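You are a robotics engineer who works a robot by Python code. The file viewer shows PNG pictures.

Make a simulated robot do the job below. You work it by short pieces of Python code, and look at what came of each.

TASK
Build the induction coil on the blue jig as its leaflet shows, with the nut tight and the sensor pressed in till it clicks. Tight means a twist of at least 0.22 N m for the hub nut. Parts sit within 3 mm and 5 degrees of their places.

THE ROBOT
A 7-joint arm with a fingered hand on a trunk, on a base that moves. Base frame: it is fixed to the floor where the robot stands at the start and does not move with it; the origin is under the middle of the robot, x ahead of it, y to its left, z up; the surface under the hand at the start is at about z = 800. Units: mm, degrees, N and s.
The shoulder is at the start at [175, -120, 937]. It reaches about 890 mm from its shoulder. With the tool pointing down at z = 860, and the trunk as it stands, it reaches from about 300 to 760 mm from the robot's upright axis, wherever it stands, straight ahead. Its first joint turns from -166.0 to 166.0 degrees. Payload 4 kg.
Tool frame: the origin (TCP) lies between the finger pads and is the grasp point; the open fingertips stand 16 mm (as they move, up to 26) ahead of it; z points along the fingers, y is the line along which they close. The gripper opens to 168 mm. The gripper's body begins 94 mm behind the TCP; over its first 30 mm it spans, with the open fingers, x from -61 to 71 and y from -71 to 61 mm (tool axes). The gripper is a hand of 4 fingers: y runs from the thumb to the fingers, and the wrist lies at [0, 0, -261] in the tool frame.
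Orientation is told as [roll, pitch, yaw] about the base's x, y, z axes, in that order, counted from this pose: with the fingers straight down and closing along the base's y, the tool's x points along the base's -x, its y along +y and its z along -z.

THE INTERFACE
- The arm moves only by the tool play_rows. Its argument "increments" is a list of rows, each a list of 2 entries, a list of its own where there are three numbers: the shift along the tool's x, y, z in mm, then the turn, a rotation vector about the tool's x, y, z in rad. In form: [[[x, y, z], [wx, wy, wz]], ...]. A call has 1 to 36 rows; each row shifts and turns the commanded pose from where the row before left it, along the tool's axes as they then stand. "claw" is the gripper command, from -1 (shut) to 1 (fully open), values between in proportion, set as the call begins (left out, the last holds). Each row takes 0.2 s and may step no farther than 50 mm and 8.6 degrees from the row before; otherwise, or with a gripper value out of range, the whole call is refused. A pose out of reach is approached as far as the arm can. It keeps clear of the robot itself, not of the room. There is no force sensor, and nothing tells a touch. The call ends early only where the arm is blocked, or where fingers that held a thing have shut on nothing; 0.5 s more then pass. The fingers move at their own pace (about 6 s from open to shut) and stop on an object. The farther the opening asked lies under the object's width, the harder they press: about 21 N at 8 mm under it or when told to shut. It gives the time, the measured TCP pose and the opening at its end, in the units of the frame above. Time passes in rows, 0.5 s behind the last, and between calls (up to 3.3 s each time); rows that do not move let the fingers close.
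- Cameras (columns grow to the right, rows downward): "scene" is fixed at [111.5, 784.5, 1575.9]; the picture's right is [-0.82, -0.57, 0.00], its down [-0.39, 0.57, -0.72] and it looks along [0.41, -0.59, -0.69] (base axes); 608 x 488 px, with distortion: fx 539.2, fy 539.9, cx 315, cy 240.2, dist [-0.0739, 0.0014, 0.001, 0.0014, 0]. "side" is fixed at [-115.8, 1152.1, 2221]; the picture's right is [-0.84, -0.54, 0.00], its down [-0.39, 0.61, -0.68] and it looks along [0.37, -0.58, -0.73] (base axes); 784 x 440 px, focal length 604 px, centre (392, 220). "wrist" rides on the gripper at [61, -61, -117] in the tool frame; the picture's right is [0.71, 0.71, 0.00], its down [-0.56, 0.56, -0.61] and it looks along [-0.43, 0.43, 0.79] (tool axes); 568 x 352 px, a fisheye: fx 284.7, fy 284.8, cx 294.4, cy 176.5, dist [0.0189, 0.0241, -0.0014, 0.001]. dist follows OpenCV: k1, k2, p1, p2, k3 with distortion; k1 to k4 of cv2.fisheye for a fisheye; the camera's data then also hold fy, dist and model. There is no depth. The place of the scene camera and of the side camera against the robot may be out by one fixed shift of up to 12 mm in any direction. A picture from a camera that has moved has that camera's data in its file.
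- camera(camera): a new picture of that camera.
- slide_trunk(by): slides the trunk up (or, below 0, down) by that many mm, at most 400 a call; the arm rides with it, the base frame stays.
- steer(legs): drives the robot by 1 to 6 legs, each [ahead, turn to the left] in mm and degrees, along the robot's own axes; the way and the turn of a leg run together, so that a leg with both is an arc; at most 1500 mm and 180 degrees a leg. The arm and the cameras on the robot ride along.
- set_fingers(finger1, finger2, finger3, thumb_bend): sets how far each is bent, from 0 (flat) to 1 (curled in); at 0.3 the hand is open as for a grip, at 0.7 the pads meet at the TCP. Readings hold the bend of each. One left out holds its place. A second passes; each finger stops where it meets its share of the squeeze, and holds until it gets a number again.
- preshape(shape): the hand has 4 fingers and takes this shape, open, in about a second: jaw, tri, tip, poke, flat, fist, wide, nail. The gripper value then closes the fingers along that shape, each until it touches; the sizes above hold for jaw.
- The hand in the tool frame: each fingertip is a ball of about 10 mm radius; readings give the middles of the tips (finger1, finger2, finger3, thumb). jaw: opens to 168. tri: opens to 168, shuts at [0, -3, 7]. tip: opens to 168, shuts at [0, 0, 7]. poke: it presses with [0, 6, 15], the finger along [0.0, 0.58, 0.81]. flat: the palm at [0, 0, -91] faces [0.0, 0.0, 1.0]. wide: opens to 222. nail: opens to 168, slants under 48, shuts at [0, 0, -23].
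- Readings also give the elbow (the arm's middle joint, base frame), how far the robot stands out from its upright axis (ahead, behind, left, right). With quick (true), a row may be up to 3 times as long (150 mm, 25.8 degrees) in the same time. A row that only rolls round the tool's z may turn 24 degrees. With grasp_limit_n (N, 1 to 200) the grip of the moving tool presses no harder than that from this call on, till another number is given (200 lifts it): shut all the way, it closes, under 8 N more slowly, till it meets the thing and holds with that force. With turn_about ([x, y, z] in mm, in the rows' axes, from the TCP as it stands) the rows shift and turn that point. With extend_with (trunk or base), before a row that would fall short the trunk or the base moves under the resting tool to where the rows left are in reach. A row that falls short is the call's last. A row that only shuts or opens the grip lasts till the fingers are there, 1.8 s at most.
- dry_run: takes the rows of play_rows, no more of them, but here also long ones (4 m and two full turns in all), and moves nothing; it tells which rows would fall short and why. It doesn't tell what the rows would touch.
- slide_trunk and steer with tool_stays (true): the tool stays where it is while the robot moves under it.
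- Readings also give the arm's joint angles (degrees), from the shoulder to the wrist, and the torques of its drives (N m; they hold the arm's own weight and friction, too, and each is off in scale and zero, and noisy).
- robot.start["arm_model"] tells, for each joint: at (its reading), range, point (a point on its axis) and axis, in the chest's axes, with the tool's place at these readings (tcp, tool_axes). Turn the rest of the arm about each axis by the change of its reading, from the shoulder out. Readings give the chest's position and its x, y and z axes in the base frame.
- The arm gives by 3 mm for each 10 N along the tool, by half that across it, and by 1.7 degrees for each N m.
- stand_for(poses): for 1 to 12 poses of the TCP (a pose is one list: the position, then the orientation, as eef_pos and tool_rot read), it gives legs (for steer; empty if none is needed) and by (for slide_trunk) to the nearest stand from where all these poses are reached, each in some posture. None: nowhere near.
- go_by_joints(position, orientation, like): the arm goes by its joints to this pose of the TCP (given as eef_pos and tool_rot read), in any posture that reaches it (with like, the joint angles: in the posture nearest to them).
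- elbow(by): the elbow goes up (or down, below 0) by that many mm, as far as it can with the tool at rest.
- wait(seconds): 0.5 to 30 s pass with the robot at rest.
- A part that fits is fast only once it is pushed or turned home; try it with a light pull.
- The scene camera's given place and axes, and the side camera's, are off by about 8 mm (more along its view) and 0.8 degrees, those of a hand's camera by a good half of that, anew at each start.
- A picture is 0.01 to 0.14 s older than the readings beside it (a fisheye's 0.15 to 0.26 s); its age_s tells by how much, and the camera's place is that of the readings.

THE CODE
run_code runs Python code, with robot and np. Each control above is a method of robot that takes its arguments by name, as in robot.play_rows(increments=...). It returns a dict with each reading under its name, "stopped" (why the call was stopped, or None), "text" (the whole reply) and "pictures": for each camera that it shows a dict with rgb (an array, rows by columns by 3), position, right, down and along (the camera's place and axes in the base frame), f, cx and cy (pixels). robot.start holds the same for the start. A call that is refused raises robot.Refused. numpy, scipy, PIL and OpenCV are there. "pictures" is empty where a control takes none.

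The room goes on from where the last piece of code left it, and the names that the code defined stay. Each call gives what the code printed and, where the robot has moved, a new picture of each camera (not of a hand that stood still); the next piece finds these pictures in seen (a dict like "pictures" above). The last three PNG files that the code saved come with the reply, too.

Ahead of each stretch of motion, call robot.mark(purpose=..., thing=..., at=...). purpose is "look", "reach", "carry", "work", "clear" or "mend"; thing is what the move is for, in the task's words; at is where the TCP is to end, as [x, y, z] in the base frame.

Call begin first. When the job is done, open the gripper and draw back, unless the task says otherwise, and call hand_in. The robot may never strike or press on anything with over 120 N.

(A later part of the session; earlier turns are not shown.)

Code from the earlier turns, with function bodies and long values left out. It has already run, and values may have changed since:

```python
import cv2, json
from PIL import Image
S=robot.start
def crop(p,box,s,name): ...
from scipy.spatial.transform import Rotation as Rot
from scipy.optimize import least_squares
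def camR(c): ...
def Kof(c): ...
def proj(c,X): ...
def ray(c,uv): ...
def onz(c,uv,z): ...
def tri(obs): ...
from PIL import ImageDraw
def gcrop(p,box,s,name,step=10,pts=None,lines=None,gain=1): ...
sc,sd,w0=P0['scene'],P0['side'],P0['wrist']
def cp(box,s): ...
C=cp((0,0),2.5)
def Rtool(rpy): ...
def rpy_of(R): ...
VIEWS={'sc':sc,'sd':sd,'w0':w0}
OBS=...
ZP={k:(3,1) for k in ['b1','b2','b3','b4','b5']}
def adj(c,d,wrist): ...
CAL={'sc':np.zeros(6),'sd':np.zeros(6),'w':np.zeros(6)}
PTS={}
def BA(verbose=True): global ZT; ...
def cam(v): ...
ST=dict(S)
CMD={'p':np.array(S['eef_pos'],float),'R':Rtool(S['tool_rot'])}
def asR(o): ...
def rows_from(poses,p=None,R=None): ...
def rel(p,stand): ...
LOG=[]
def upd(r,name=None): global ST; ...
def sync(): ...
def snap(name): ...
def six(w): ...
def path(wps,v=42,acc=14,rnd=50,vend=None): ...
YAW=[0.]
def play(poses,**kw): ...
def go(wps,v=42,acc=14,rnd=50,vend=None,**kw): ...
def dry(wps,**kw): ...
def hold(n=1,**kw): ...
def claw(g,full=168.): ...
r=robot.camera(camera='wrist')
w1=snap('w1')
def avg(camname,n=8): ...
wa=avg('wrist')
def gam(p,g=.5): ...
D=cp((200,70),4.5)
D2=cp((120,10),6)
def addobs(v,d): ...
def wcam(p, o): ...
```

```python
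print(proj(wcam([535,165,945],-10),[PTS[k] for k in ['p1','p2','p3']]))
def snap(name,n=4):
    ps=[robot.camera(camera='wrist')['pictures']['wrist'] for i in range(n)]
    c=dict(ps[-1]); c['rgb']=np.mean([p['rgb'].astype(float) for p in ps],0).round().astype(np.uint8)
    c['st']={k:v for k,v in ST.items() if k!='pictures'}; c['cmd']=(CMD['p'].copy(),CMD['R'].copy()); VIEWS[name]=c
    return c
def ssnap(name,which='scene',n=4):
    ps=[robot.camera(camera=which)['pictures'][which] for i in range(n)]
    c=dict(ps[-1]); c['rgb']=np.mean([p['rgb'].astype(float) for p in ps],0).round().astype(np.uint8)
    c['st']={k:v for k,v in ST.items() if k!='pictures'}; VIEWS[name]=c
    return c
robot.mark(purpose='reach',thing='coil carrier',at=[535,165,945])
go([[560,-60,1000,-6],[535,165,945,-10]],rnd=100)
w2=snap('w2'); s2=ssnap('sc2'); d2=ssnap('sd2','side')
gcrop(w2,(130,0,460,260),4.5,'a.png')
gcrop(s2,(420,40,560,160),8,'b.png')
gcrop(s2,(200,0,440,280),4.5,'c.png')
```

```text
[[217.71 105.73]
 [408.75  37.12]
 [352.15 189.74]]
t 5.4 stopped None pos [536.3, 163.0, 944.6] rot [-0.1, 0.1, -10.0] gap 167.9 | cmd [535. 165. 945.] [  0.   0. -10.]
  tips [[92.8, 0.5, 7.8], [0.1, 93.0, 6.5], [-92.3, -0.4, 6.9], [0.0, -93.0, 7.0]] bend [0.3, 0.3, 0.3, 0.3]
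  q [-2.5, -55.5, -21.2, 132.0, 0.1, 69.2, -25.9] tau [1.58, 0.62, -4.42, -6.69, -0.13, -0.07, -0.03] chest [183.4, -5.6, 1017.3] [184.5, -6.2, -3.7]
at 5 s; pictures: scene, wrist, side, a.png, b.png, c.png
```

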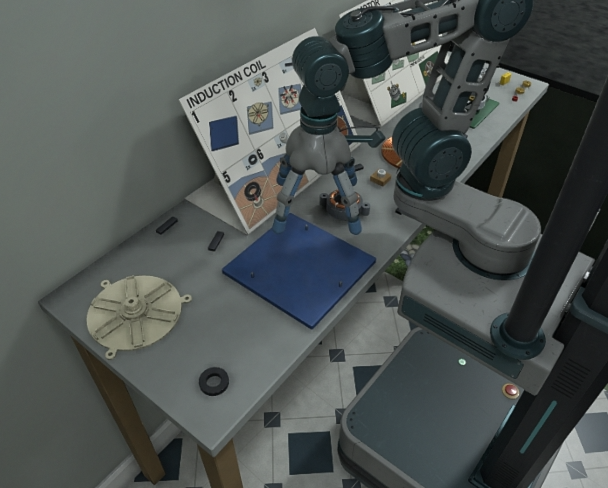

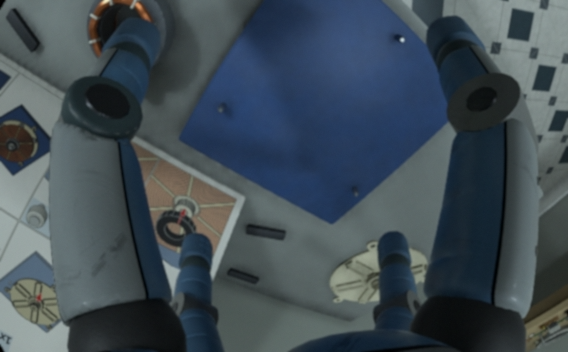

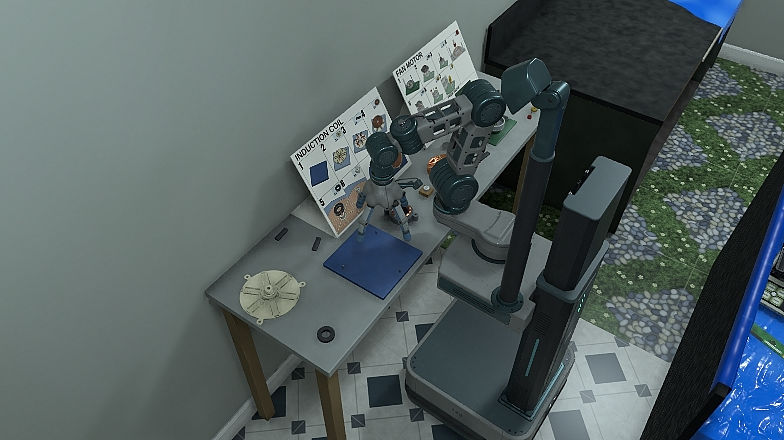

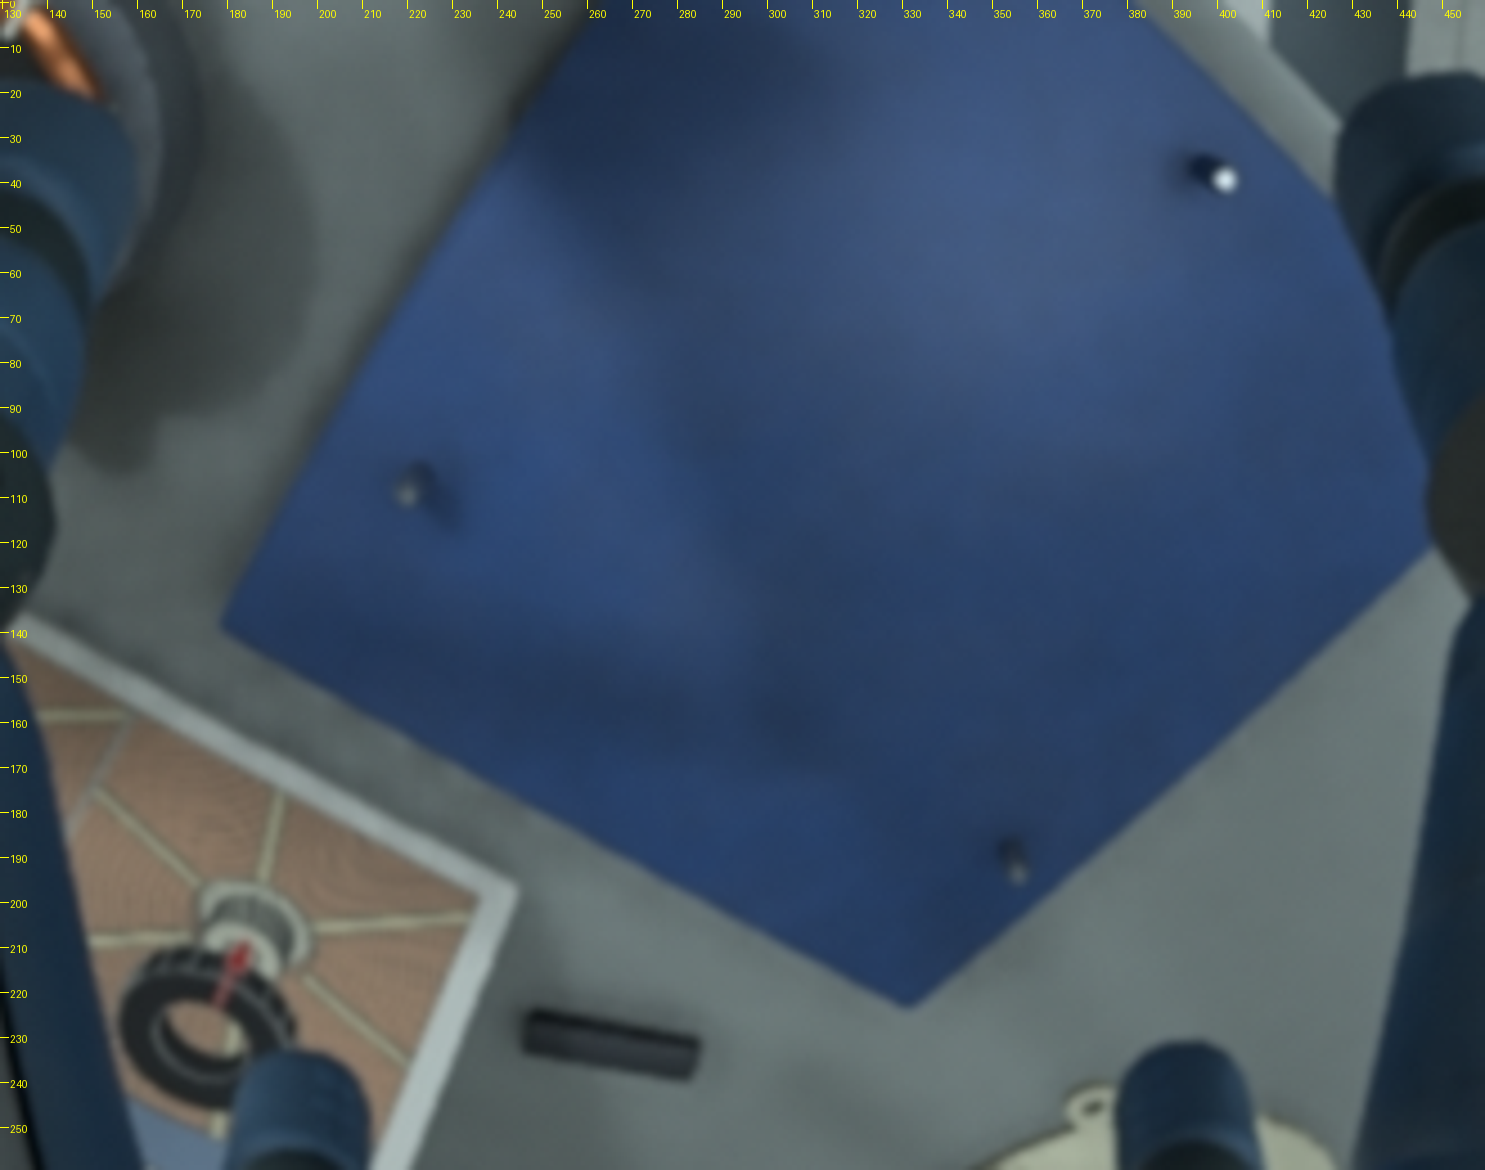

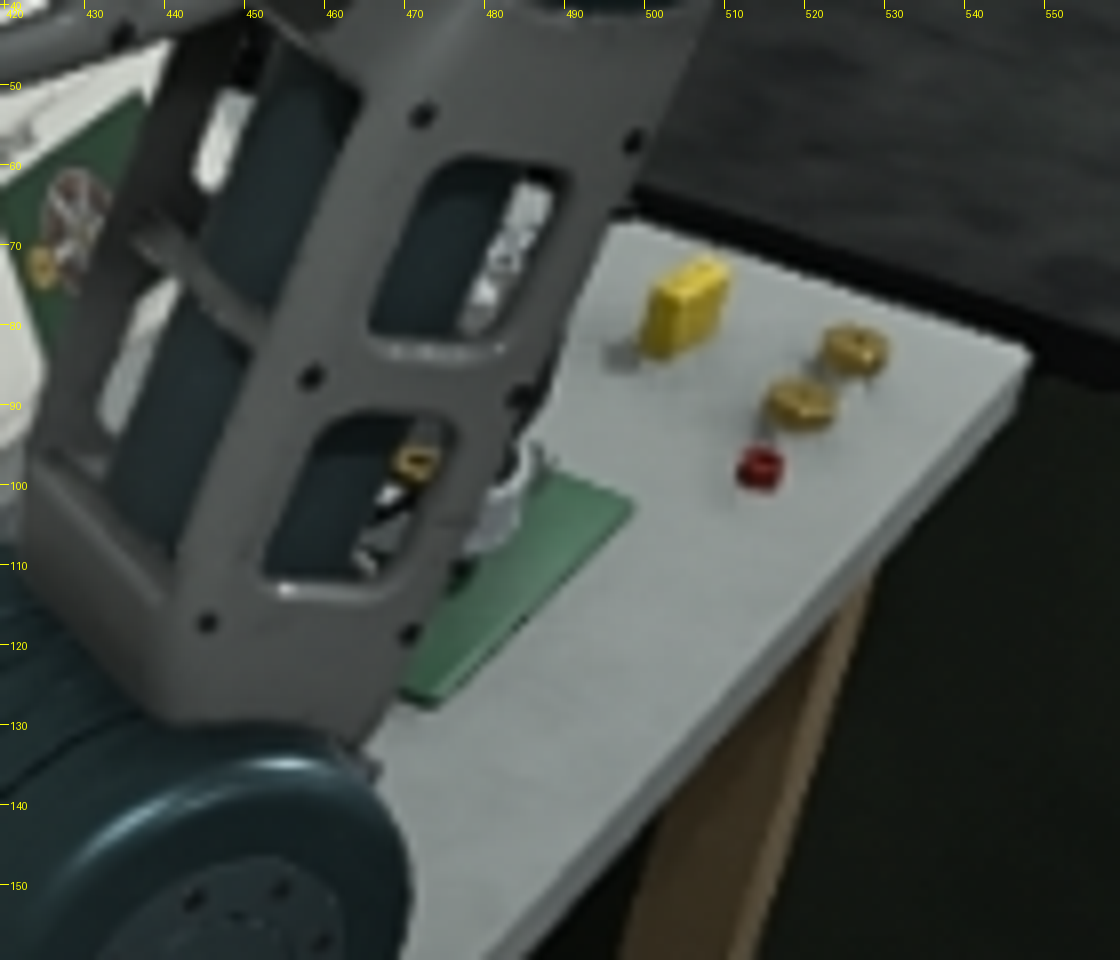

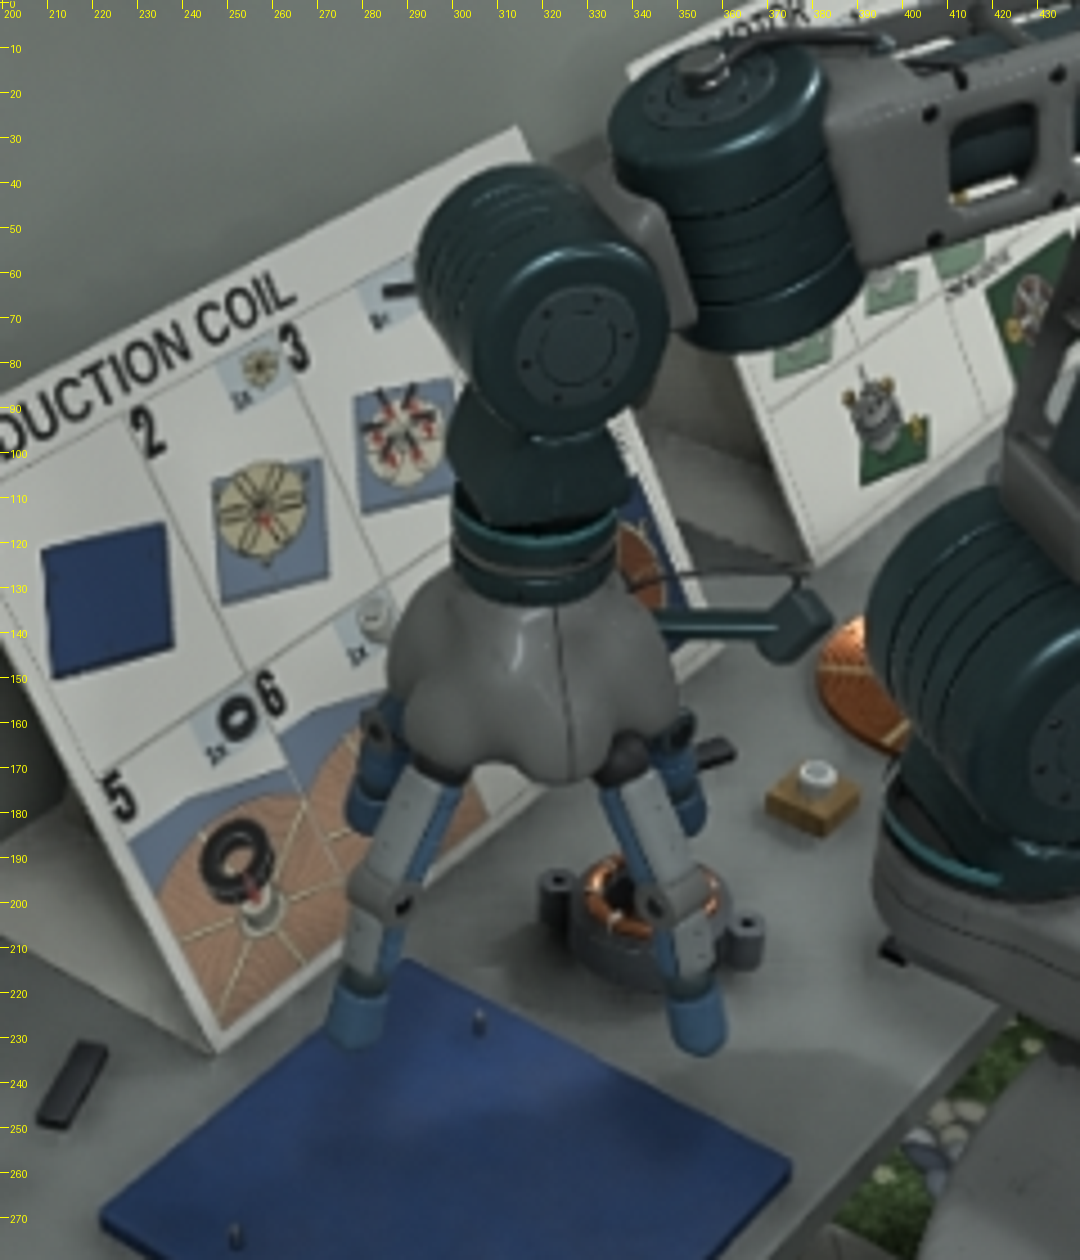

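```python
def T2W(st,q): return np.array(st['eef_pos'])+np.atleast_2d(q)@Rtool(st['tool_rot']).T
def ball(c,X,r,n=40):
    d=X-c['position']; L=np.linalg.norm(d); d=d/L; a=np.cross(d,[.3,.2,1]); a/=np.linalg.norm(a); b=np.cross(d,a)
    t=np.linspace(0,2*np.pi,n); return proj(c,X+r*(np.outer(np.cos(t),a)+np.outer(np.sin(t),b)))
def circ(C,r,n=60,z=None):
    t=np.linspace(0,2*np.pi,n); return np.c_[C[0]+r*np.cos(t),C[1]+r*np.sin(t),np.full(n,C[2] if z is None else z)]
def tile(ims,name,cols=2):
    w=max(i.width for i in ims);h=max(i.height for i in ims); rows=-(-len(ims)//cols)
    T=Image.new('RGB',(w*cols,h*rows))
    for k,i in enumerate(ims): T.paste(i,(w*(k%cols),h*(k//cols)))
    T.save(name)
tips=T2W(w1['st'],w1['st']['fingertips'])
L=[ball(w1,t,10) for t in tips]; U=proj(w1,tips); print(U)
tile([gcrop(w1,(int(u)-35,int(v)-35,int(u)+35,int(v)+35),8,None,lines=L,pts=U) for u,v in U],'a.png')
tips=T2W(w2['st'],w2['st']['fingertips']); c=cam('sc')
gcrop(s2,(260,160,380,250),10,'b.png',lines=[ball(c,t,10) for t in tips],pts=proj(c,tips))
tile([gcrop(w2,(u-12,v-12,u+12,v+12),16,None,step=5,gain=1.8) for u,v in [(222,107),(400,38),(355,191)]]+[gcrop(s2,(u-8,v-8,u+8,v+8),24,None,step=2,gain=1.8) for u,v in [(306,227),(340,284),(252,274)]],'c.png',3)
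```

```text
[[437.05  45.32]
 [386.32 239.53]
 [199.43 238.39]
 [146.87  45.05]]
at 5 s; pictures: a.png, b.png, c.png
```

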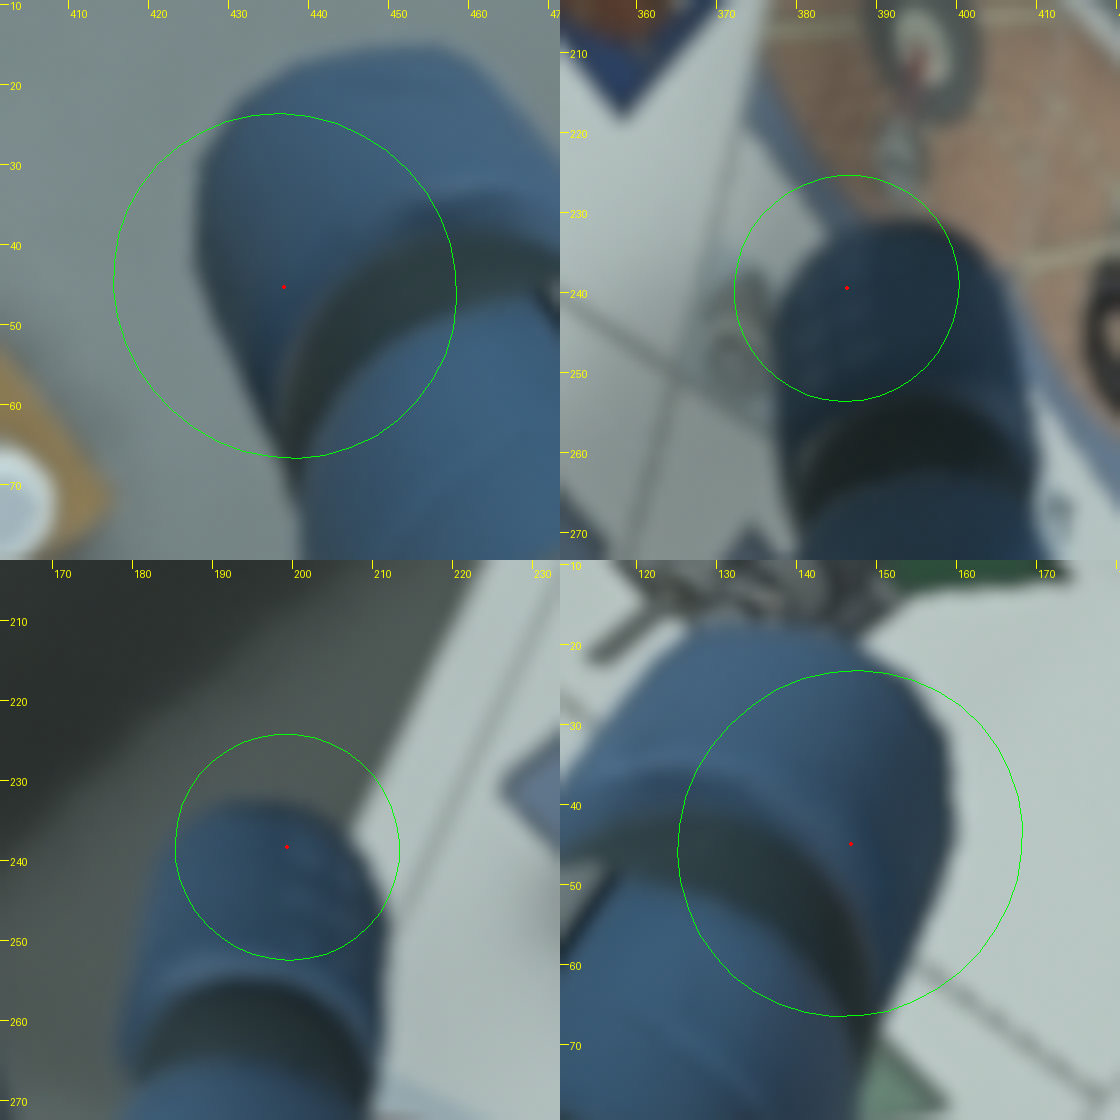

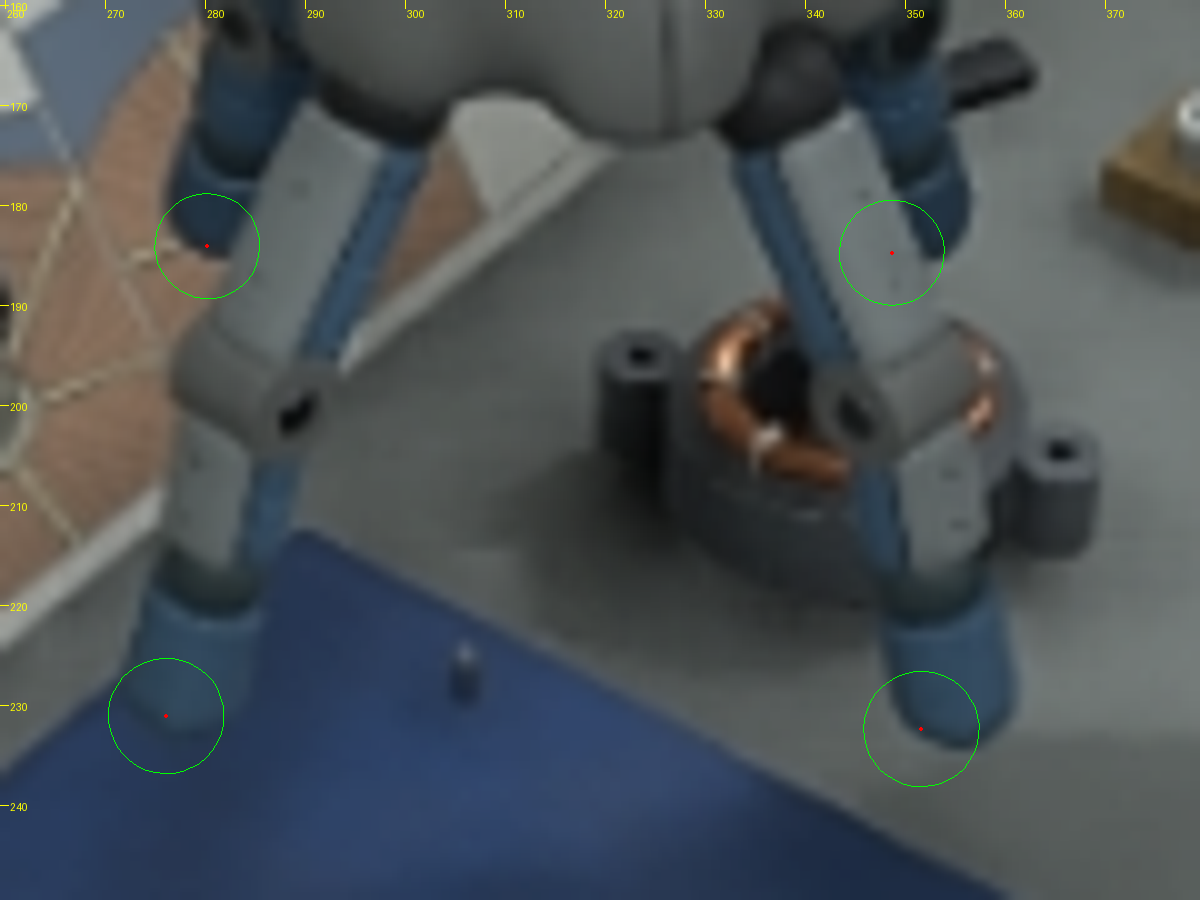

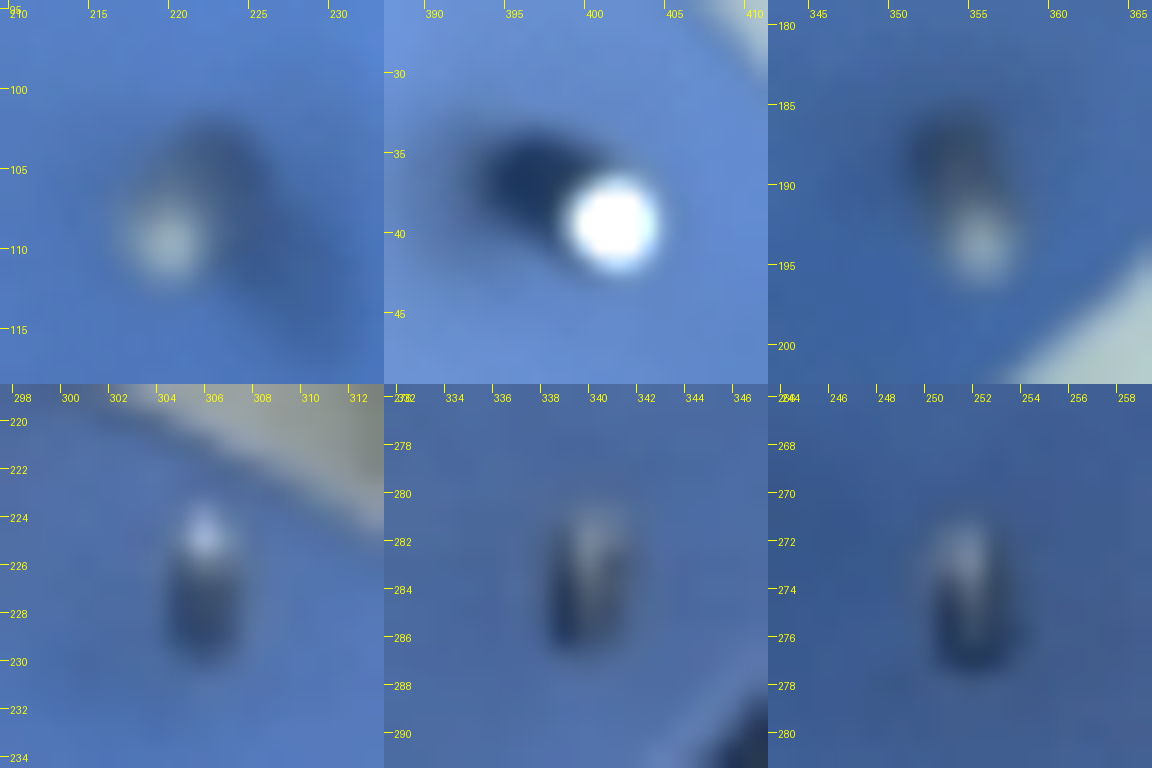

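```python
E=cp((130,0),4.5)
for k in ['p1','p2','p3']: OBS[k]={}
addobs('w2',{'p1':(219.9,109.6),'p2':(401.8,39.4),'p3':(355.8,193.8),'J1':E(218,626),'J4':E(910,1012),'LBL':E(519,886),'b2':E(611,1050),'e2':E(1093,1108),'b1':(243.5,276.5),'b3':(24,29)})
addobs('sc',{'p1':(306.0,224.7),'p2':(340.2,281.6),'p3':(251.7,272.2)})
del OBS['b1']['w2'],OBS['b3']['w2']
VD={}
from scipy.sparse import lil_matrix
def adjv(c,d):
    # small pose correction of one wrist view, about its TCP (base axes)
    c2=dict(c); R=Rot.from_rotvec(np.radians(d[3:])).as_matrix(); t=np.array(c['st']['eef_pos'])
    c2['position']=t+R@(c['position']-t)+d[:3]; c2['right'],c2['down'],c2['along']=(R@camR(c)).T
    return c2
VIEWS['w0']=dict(w0); VIEWS['w0']['st']={k:v for k,v in S.items() if k!='pictures'}
def cam(v):
    c=VIEWS[v] if isinstance(v,str) else v
    m=c.get('model')
    if isinstance(v,str) and v in VD: c=adjv(c,VD[v])
    return adj(c,CAL['w'] if m=='fisheye' else CAL['sc'] if m=='radial' else CAL['sd'],0)
EXTRA=[]
def BA(verbose=True,show=None):
    global ZT,COV
    names=[n for n in OBS if len(OBS[n])>1 or n in ZP]
    used=[v for v in VIEWS if any(v in OBS[n] for n in names)]; wv=[v for v in used if v.startswith('w')]
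    X0=[PTS[n] if n in PTS else (tri([(cam(v),uv) for v,uv in OBS[n].items()])[0] if len(OBS[n])>1 else onz(cam(list(OBS[n])[0]),list(OBS[n].values())[0],ZT+ZP[n][0])[0]) for n in names]
    x0=np.r_[CAL['sc'],CAL['sd'],CAL['w'],ZT,np.ravel([VD.get(v,np.zeros(6)) for v in wv]),np.ravel(X0)]; k0=19+6*len(wv)
    IDX={v:[i for i,n in enumerate(names) if v in OBS[n]] for v in used}; UV={v:np.array([OBS[names[i]][v] for i in IDX[v]]) for v in used}
    zi=[i for i,n in enumerate(names) if n in ZP]; zz=np.array([ZP[names[i]] for i in zi])
    def res(x,det=False):
        r=[x[0:3]/10,x[3:6]/.6,x[6:9]/10,x[9:12]/.6,x[12:15]/3,x[15:18]/.35,[(x[18]-800)/8]]
        X=x[k0:].reshape(-1,3); out={}
        for v in used:
            c=VIEWS[v]
            if v in wv:
                d=x[19+6*wv.index(v):25+6*wv.index(v)]; c=adjv(c,d); r+= [d[:3]/.3,d[3:]/.08]
            c=adj(c,x[0:6] if v.startswith('sc') else x[6:12] if v.startswith('sd') else x[12:18],0)
            e=proj(c,X[IDX[v]])-UV[v]; out[v]=e; r.append((e/.4).ravel())
        r.append((X[zi,2]-x[18]-zz[:,0])/zz[:,1])
        P=dict(zip(names,X))
        for f in EXTRA: r.append(np.atleast_1d(f(P)))
        return out if det else np.concatenate(r)
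    s=least_squares(res,x0,loss='soft_l1',f_scale=1.5,x_scale='jac')
    x=s.x; CAL.update(sc=x[:6],sd=x[6:12],w=x[12:18]); ZT=x[18]
    for i,v in enumerate(wv): VD[v]=x[19+6*i:25+6*i]
    for i,n in enumerate(names): PTS[n]=x[k0+3*i:k0+3+3*i]
    sdv=np.sqrt(np.diag(np.linalg.pinv(s.jac.T@s.jac)))
    print(CAL,'ZT',ZT,'rms',np.sqrt(np.mean(s.fun**2)),'sd w',sdv[12:19])
    for v,e in res(x,True).items():
        bad=[(names[IDX[v][i]],e[i].round(1).tolist()) for i in range(len(e)) if np.hypot(*e[i])>1.0]
        print(' ',v,len(e),round(np.sqrt((e**2).mean()),2),bad,VD.get(v,''))
    for n in (show or []): i=names.index(n); print(n,PTS[n],sdv[k0+3*i:k0+3*i+3])
dd=lambda P,a,b:np.linalg.norm(P[a]-P[b])
EXTRA.append(lambda P:np.array([dd(P,'p1','p2')-dd(P,'p2','p3'),dd(P,'p1','p2')-dd(P,'p1','p3'),dd(P,'p1','p2')-dd(P,'e1','e2'),dd(P,'e1','e3')-dd(P,'e1','e2'),dd(P,'e2','e3')-dd(P,'e1','e2'),P['p1'][2]-P['p2'][2],P['p1'][2]-P['p3'][2],P['e1'][2]-P['e2'][2],P['e1'][2]-P['e3'][2]]+[P['J1'][2]-P[k][2] for k in ['J2','J3','J4']])/.1)
BA(show=['p1','p2','p3','J1','e1','e2','e3','hub','b1','b2'])
hub=np.mean([PTS[k] for k in ['e1','e2','e3']],0)
robot.mark(purpose='reach',thing='coil carrier',at=[hub[0],hub[1],900])
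go([[620,390,930,-35],[hub[0],hub[1],900,-52]],rnd=100,claw=claw(60))
w3=snap('w3'); s3=ssnap('sc3')
gcrop(w3,(0,0,568,352),2.5,'c.png',step=20,pts=proj(cam('w3'),[PTS[k] for k in ['e1','e2','e3','hub']]))
```

```text
{'sc': array([-3.46, -4.13, -1.54, -0.15,  0.33, -0.64]), 'sd': array([ 6.68,  4.13,  1.69, -0.07,  0.23,  0.37]), 'w': array([-0.79,  0.95,  2.41, -0.12,  0.12,  0.41])} ZT 809.5201028075826 rms 0.5009891000620293 sd w [2.66 2.83 3.19 0.18 0.19 0.15 3.41]
  sc 31 0.18 [] 
  sd 28 0.2 [] 
  w0 14 0.24 [] [-0.17  0.16 -0.03  0.04  0.06  0.05]
  w1 9 0.17 [] [ 0.23 -0.08 -0.   -0.02 -0.05 -0.08]
  w2 8 0.28 [] [-0.05 -0.07  0.02 -0.    0.01  0.01]
p1 [588.99 120.21 831.95] [3.09 2.79 3.36]
p2 [448.32 209.28 831.95] [3.02 2.84 3.36]
p3 [595.78 286.57 831.95] [3.14 2.82 3.36]
J1 [648.1   96.95 819.13] [3.21 2.87 3.44]
e1 [819.69 457.71 812.19] [3.54 2.94 3.44]
e2 [666.68 392.04 812.19] [3.3  2.91 3.44]
e3 [686.32 557.4  812.19] [3.44 3.07 3.44]
hub [722.73 469.92 840.71] [6.34 4.38 7.88]
b1 [842.5  273.48 812.48] [3.8  3.01 3.55]
b2 [725.53 248.26 812.79] [3.38 2.82 3.5 ]
t 8.3 stopped None pos [726.4, 468.8, 900.6] rot [0.0, 0.0, -52.1] gap 58.5 | cmd [724.23 469.05 900.  ] [  0.   0. -52.]
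  tips [[39.3, 0.3, 7.2], [-0.6, 38.8, 6.9], [-40.2, -0.4, 7.5], [-0.3, -38.5, 7.2]] bend [0.56, 0.56, 0.56, 0.56]
  q [-38.7, -13.1, 52.3, 42.5, -0.1, 85.4, 10.0] tau [1.32, 0.47, -25.82, -7.12, -0.02, -0.03, -0.05] chest [183.3, -5.6, 1017.3] [184.5, -6.2, -3.7]
at 8 s; pictures: scene, wrist, side, c.png
```

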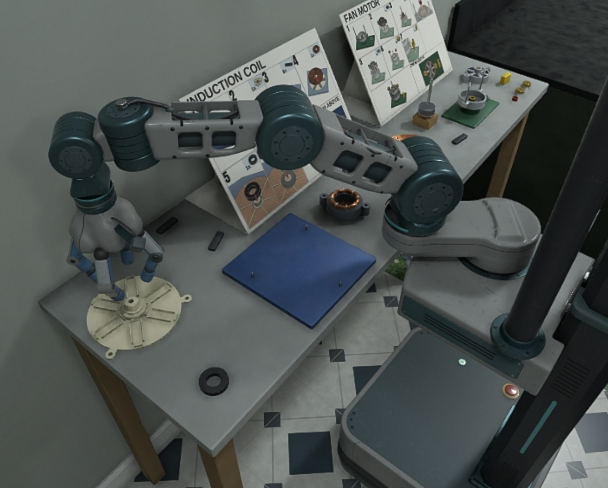

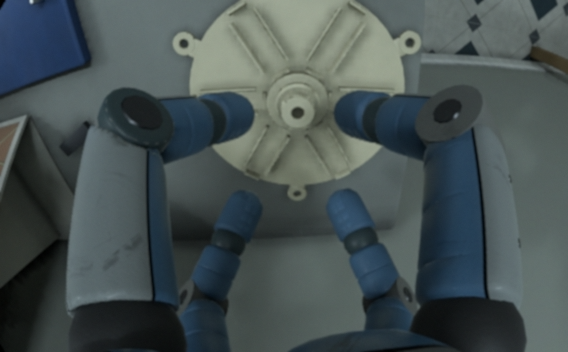

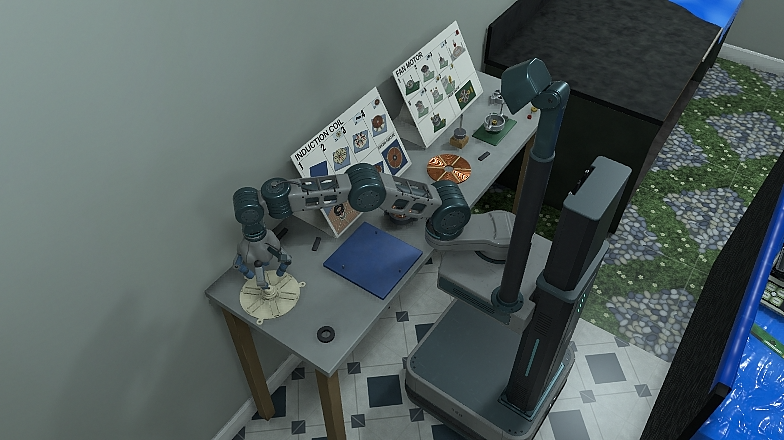

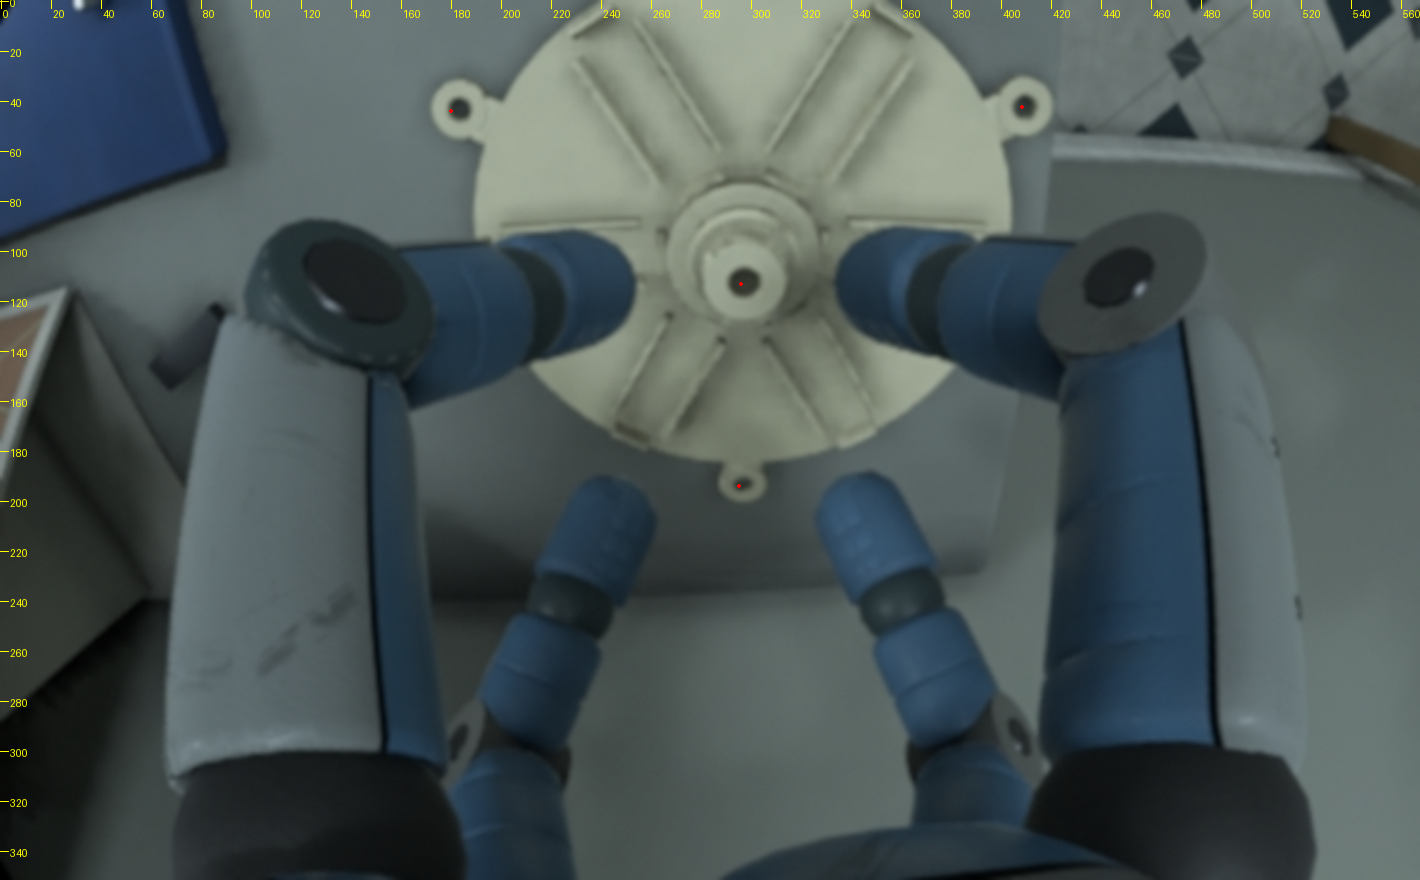

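```python
def blob(c,uv,r,dark=True,it=4):
    g=c['rgb'].astype(float).mean(2); u,v=uv
    for i in range(it):
        Y,X=np.mgrid[int(v-r-2):int(v+r+3),int(u-r-2):int(u+r+3)]; p=g[Y,X]; m=np.hypot(X-u,Y-v)<=r
        lo,hi=np.percentile(p[m],[8,85]) if dark else np.percentile(p[m],[15,95])
        w=np.clip(((lo+hi)/2-p)/(hi-lo)*(1 if dark else -1)*2+.5,0,1)*m
        u,v=(w*X).sum()/w.sum(),(w*Y).sum()/w.sum()
    return (u,v),w.sum()
for n,uv,r in [('e2',(183,43),7.5),('e3',(409.5,42),7.5),('e1',(296.5,193),5),('hub',(297,112.5),9)]:
    b=blob(w3,uv,r); print(n,b); OBS[n]['w3']=b[0]
addobs('w3',{'LBL':C(68,287),'p2':(31.3,0.5)})
del OBS['p2']['w3']
BA(show=['p1','p2','p3','J1','e1','e2','e3','hub','b1','b2'])
def ortho(v,C0,half,z,s=6,name=None,gain=1,step=10,lines=None,ang=0,g=1):
    # top view: +x up, +y left (turned by ang)
    c=cam(v); n=int(2*half*s); a=(np.arange(n)+.5)/s-half
    ca,sa=np.cos(np.radians(ang)),np.sin(np.radians(ang))
    Yl,Xl=np.meshgrid(-a,-a); X=C0[0]+ca*Xl-sa*Yl; Y=C0[1]+sa*Xl+ca*Yl
    uv=proj(c,np.c_[X.ravel(),Y.ravel(),np.full(n*n,z)]).reshape(n,n,2).astype(np.float32)
    o=cv2.remap(c['rgb'],uv[...,0],uv[...,1],cv2.INTER_CUBIC)
    im=Image.fromarray(np.clip(255*(o/255.)**g*gain,0,255).astype(np.uint8)); d=ImageDraw.Draw(im)
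    for k in range(-int(half//step)*step,int(half)+1,step):
        q=(half-k)*s; d.line([q,0,q,8],fill=(255,255,0)); d.text((q+2,8),str(k),fill=(255,255,0)); d.line([0,q,8,q],fill=(255,255,0)); d.text((10,q-4),str(k),fill=(255,255,0))
    for L in (lines or []):
        L=np.array(L); dx,dy=L[:,0]-C0[0],L[:,1]-C0[1]
        d.line([((half-(-sa*x+ca*y))*s,(half-(ca*x+sa*y))*s) for x,y in zip(dx,dy)],fill=(255,0,0))
    if name: im.save(name)
    return im
hub=np.mean([PTS[k] for k in ['e1','e2','e3']],0)
ang=lambda d:np.degrees(np.arctan2(d[1],d[0]))
print(hub,[ang(PTS[k]-hub) for k in ['e1','e2','e3']],np.linalg.norm(PTS['e1']-hub))
ortho('w3',hub,110,hub[2]+1.5,6,'a.png',ang=ang(PTS['e1']-hub)+150)
gcrop(w3,(240,50,355,160),10,'b.png')
gcrop(sc,(100,275,165,335),18,'c.png',step=5)
```

```text
e2 ((np.float64(183.3847911321106), np.float64(43.200195366850195)), np.float64(64.14760556444665))
e3 ((np.float64(409.4699071387403), np.float64(42.22442049752843)), np.float64(66.43357058125741))
e1 ((np.float64(296.62785514490196), np.float64(193.2030393855664)), np.float64(29.03733465199653))
hub ((np.float64(297.2835441425299), np.float64(112.46006347760024)), np.float64(114.86128531930676))
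{'sc': array([-5.35, -2.07, -2.05, -0.11,  0.33, -0.64]), 'sd': array([ 5.06,  5.81, -0.49, -0.06,  0.22,  0.38]), 'w': array([-0.06,  2.81,  4.09,  0.1 , -0.05,  0.36])} ZT 807.294957312129 rms 0.520926492236244 sd w [1.71 2.72 3.03 0.14 0.15 0.14 3.78]
  sc 31 0.18 [] 
  sd 28 0.2 [] 
  w0 14 0.27 [('J1', [-0.9, 0.8])] [-0.16  0.19 -0.07  0.05  0.07  0.04]
  w1 9 0.17 [] [ 0.32 -0.12 -0.   -0.03 -0.08 -0.09]
  w2 8 0.25 [] [-0.15 -0.03 -0.11  0.01  0.04  0.01]
  w3 5 0.15 [] [ 0.03 -0.03  0.19 -0.03  0.01  0.01]
p1 [590.45 121.26 830.38] [1.54 1.43 3.76]
p2 [449.58 210.63 830.38] [1.9  1.71 3.76]
p3 [597.4  287.94 830.37] [1.64 1.51 3.76]
J1 [650.2   97.63 816.96] [1.55 1.4  3.81]
e1 [822.01 459.02 809.68] [1.52 1.42 3.77]
e2 [668.61 393.45 809.68] [1.64 1.49 3.77]
e3 [688.5  559.08 809.68] [1.83 1.75 3.77]
hub [726.04 470.68 836.77] [1.98 1.55 4.19]
b1 [844.85 274.61 810.25] [2.   1.65 3.91]
b2 [727.61 249.37 810.59] [1.53 1.36 3.85]
[726.38 470.51 809.68] [np.float64(-6.854418398703947), np.float64(-126.85313644540109), np.float64(113.15375713990646)] 96.32739640836458
at 8 s; pictures: a.png, b.png, c.png
```

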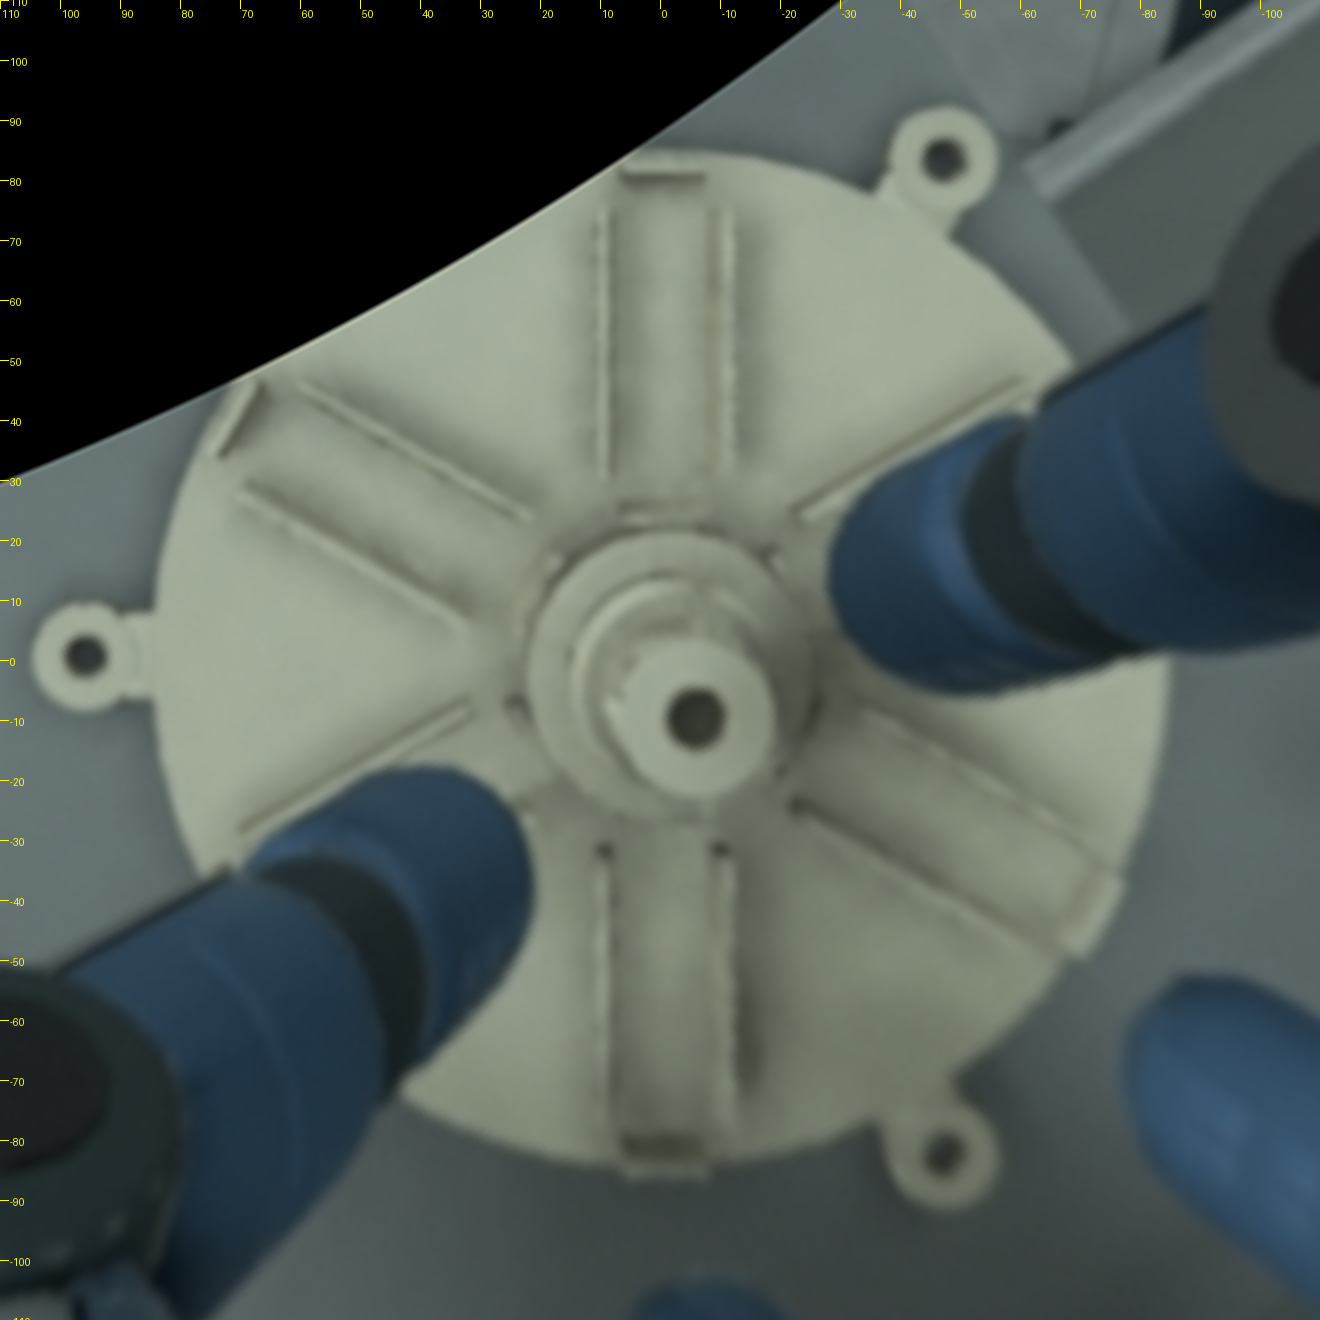

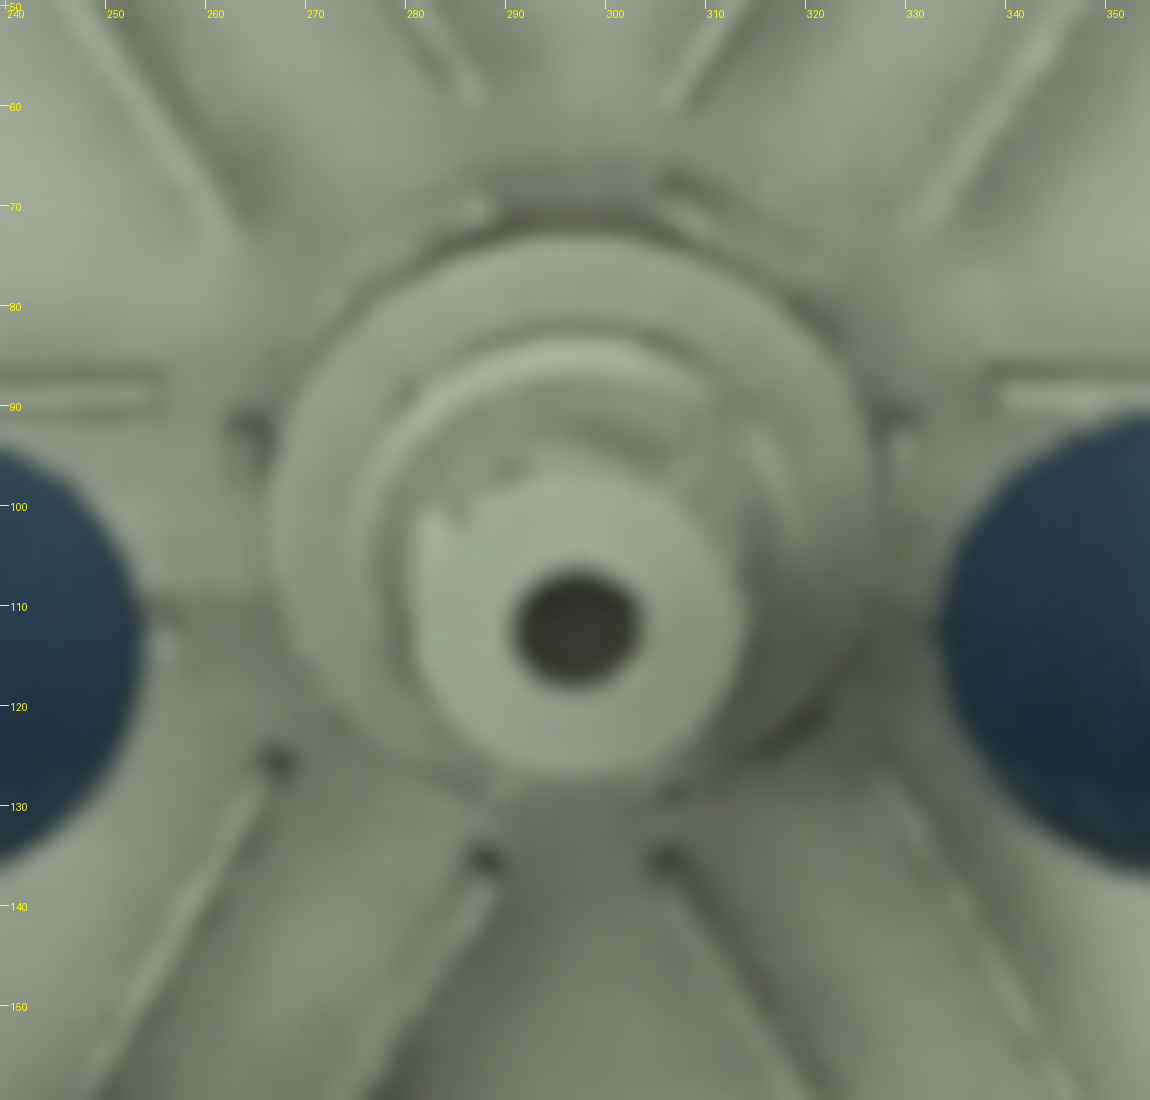

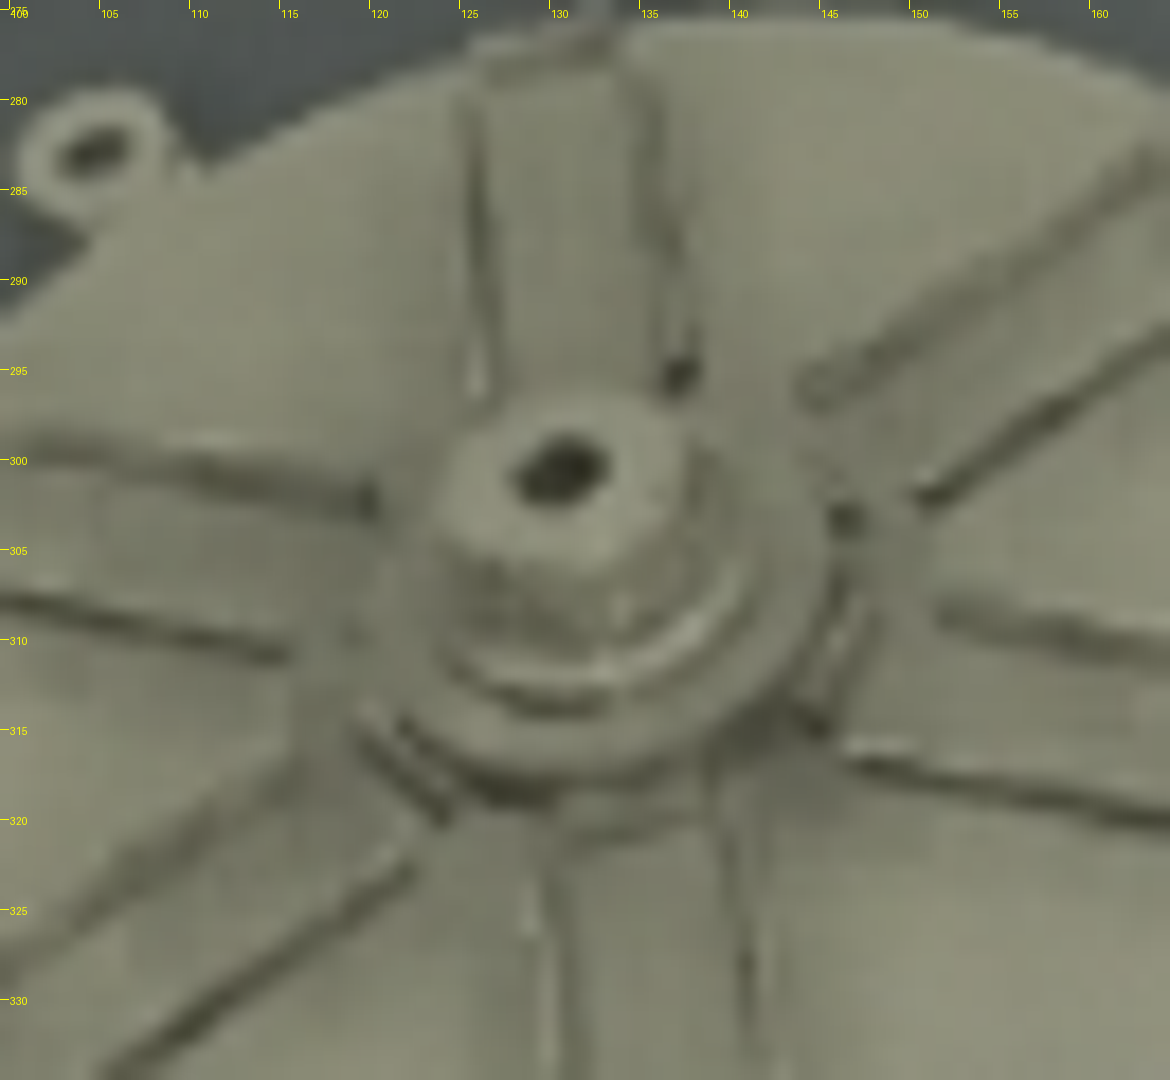

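```python
def tipview(v,d,name,s=6,h=40):
    w=VIEWS[v]; c=adj(w,d,0); tips=T2W(w['st'],w['st']['fingertips'])
    L=[ball(c,t,10) for t in tips]; U=proj(c,tips)
    return [gcrop(w,(int(u)-h,int(v)-h,int(u)+h,int(v)+h),s,None,lines=L,pts=U,gain=1.4) for u,v in U]
d=CAL['w'].copy(); d[1]+= -0.613*6.5; d[2]+=0.79*6.5; print(d)
tile(tipview('w1',d,None,5,35)+tipview('w3',d,None,5,35),'a.png',4)
c=cam('sc'); c['position']=c['position']-[0,0,6.5]
tips=T2W(w3['st'],w3['st']['fingertips'])
i1=gcrop(s3,(55,190,175,310),6,None,lines=[ball(c,t,10) for t in tips],pts=proj(c,tips),gain=1.4)
tips=T2W(w2['st'],w2['st']['fingertips'])
i2=gcrop(s2,(260,130,380,250),6,None,lines=[ball(c,t,10) for t in tips],pts=proj(c,tips),gain=1.4)
tile([i1,i2],'b.png')
```

```text
[-0.06 -1.17  9.22  0.1  -0.05  0.36]
at 8 s; pictures: a.png, b.png
```

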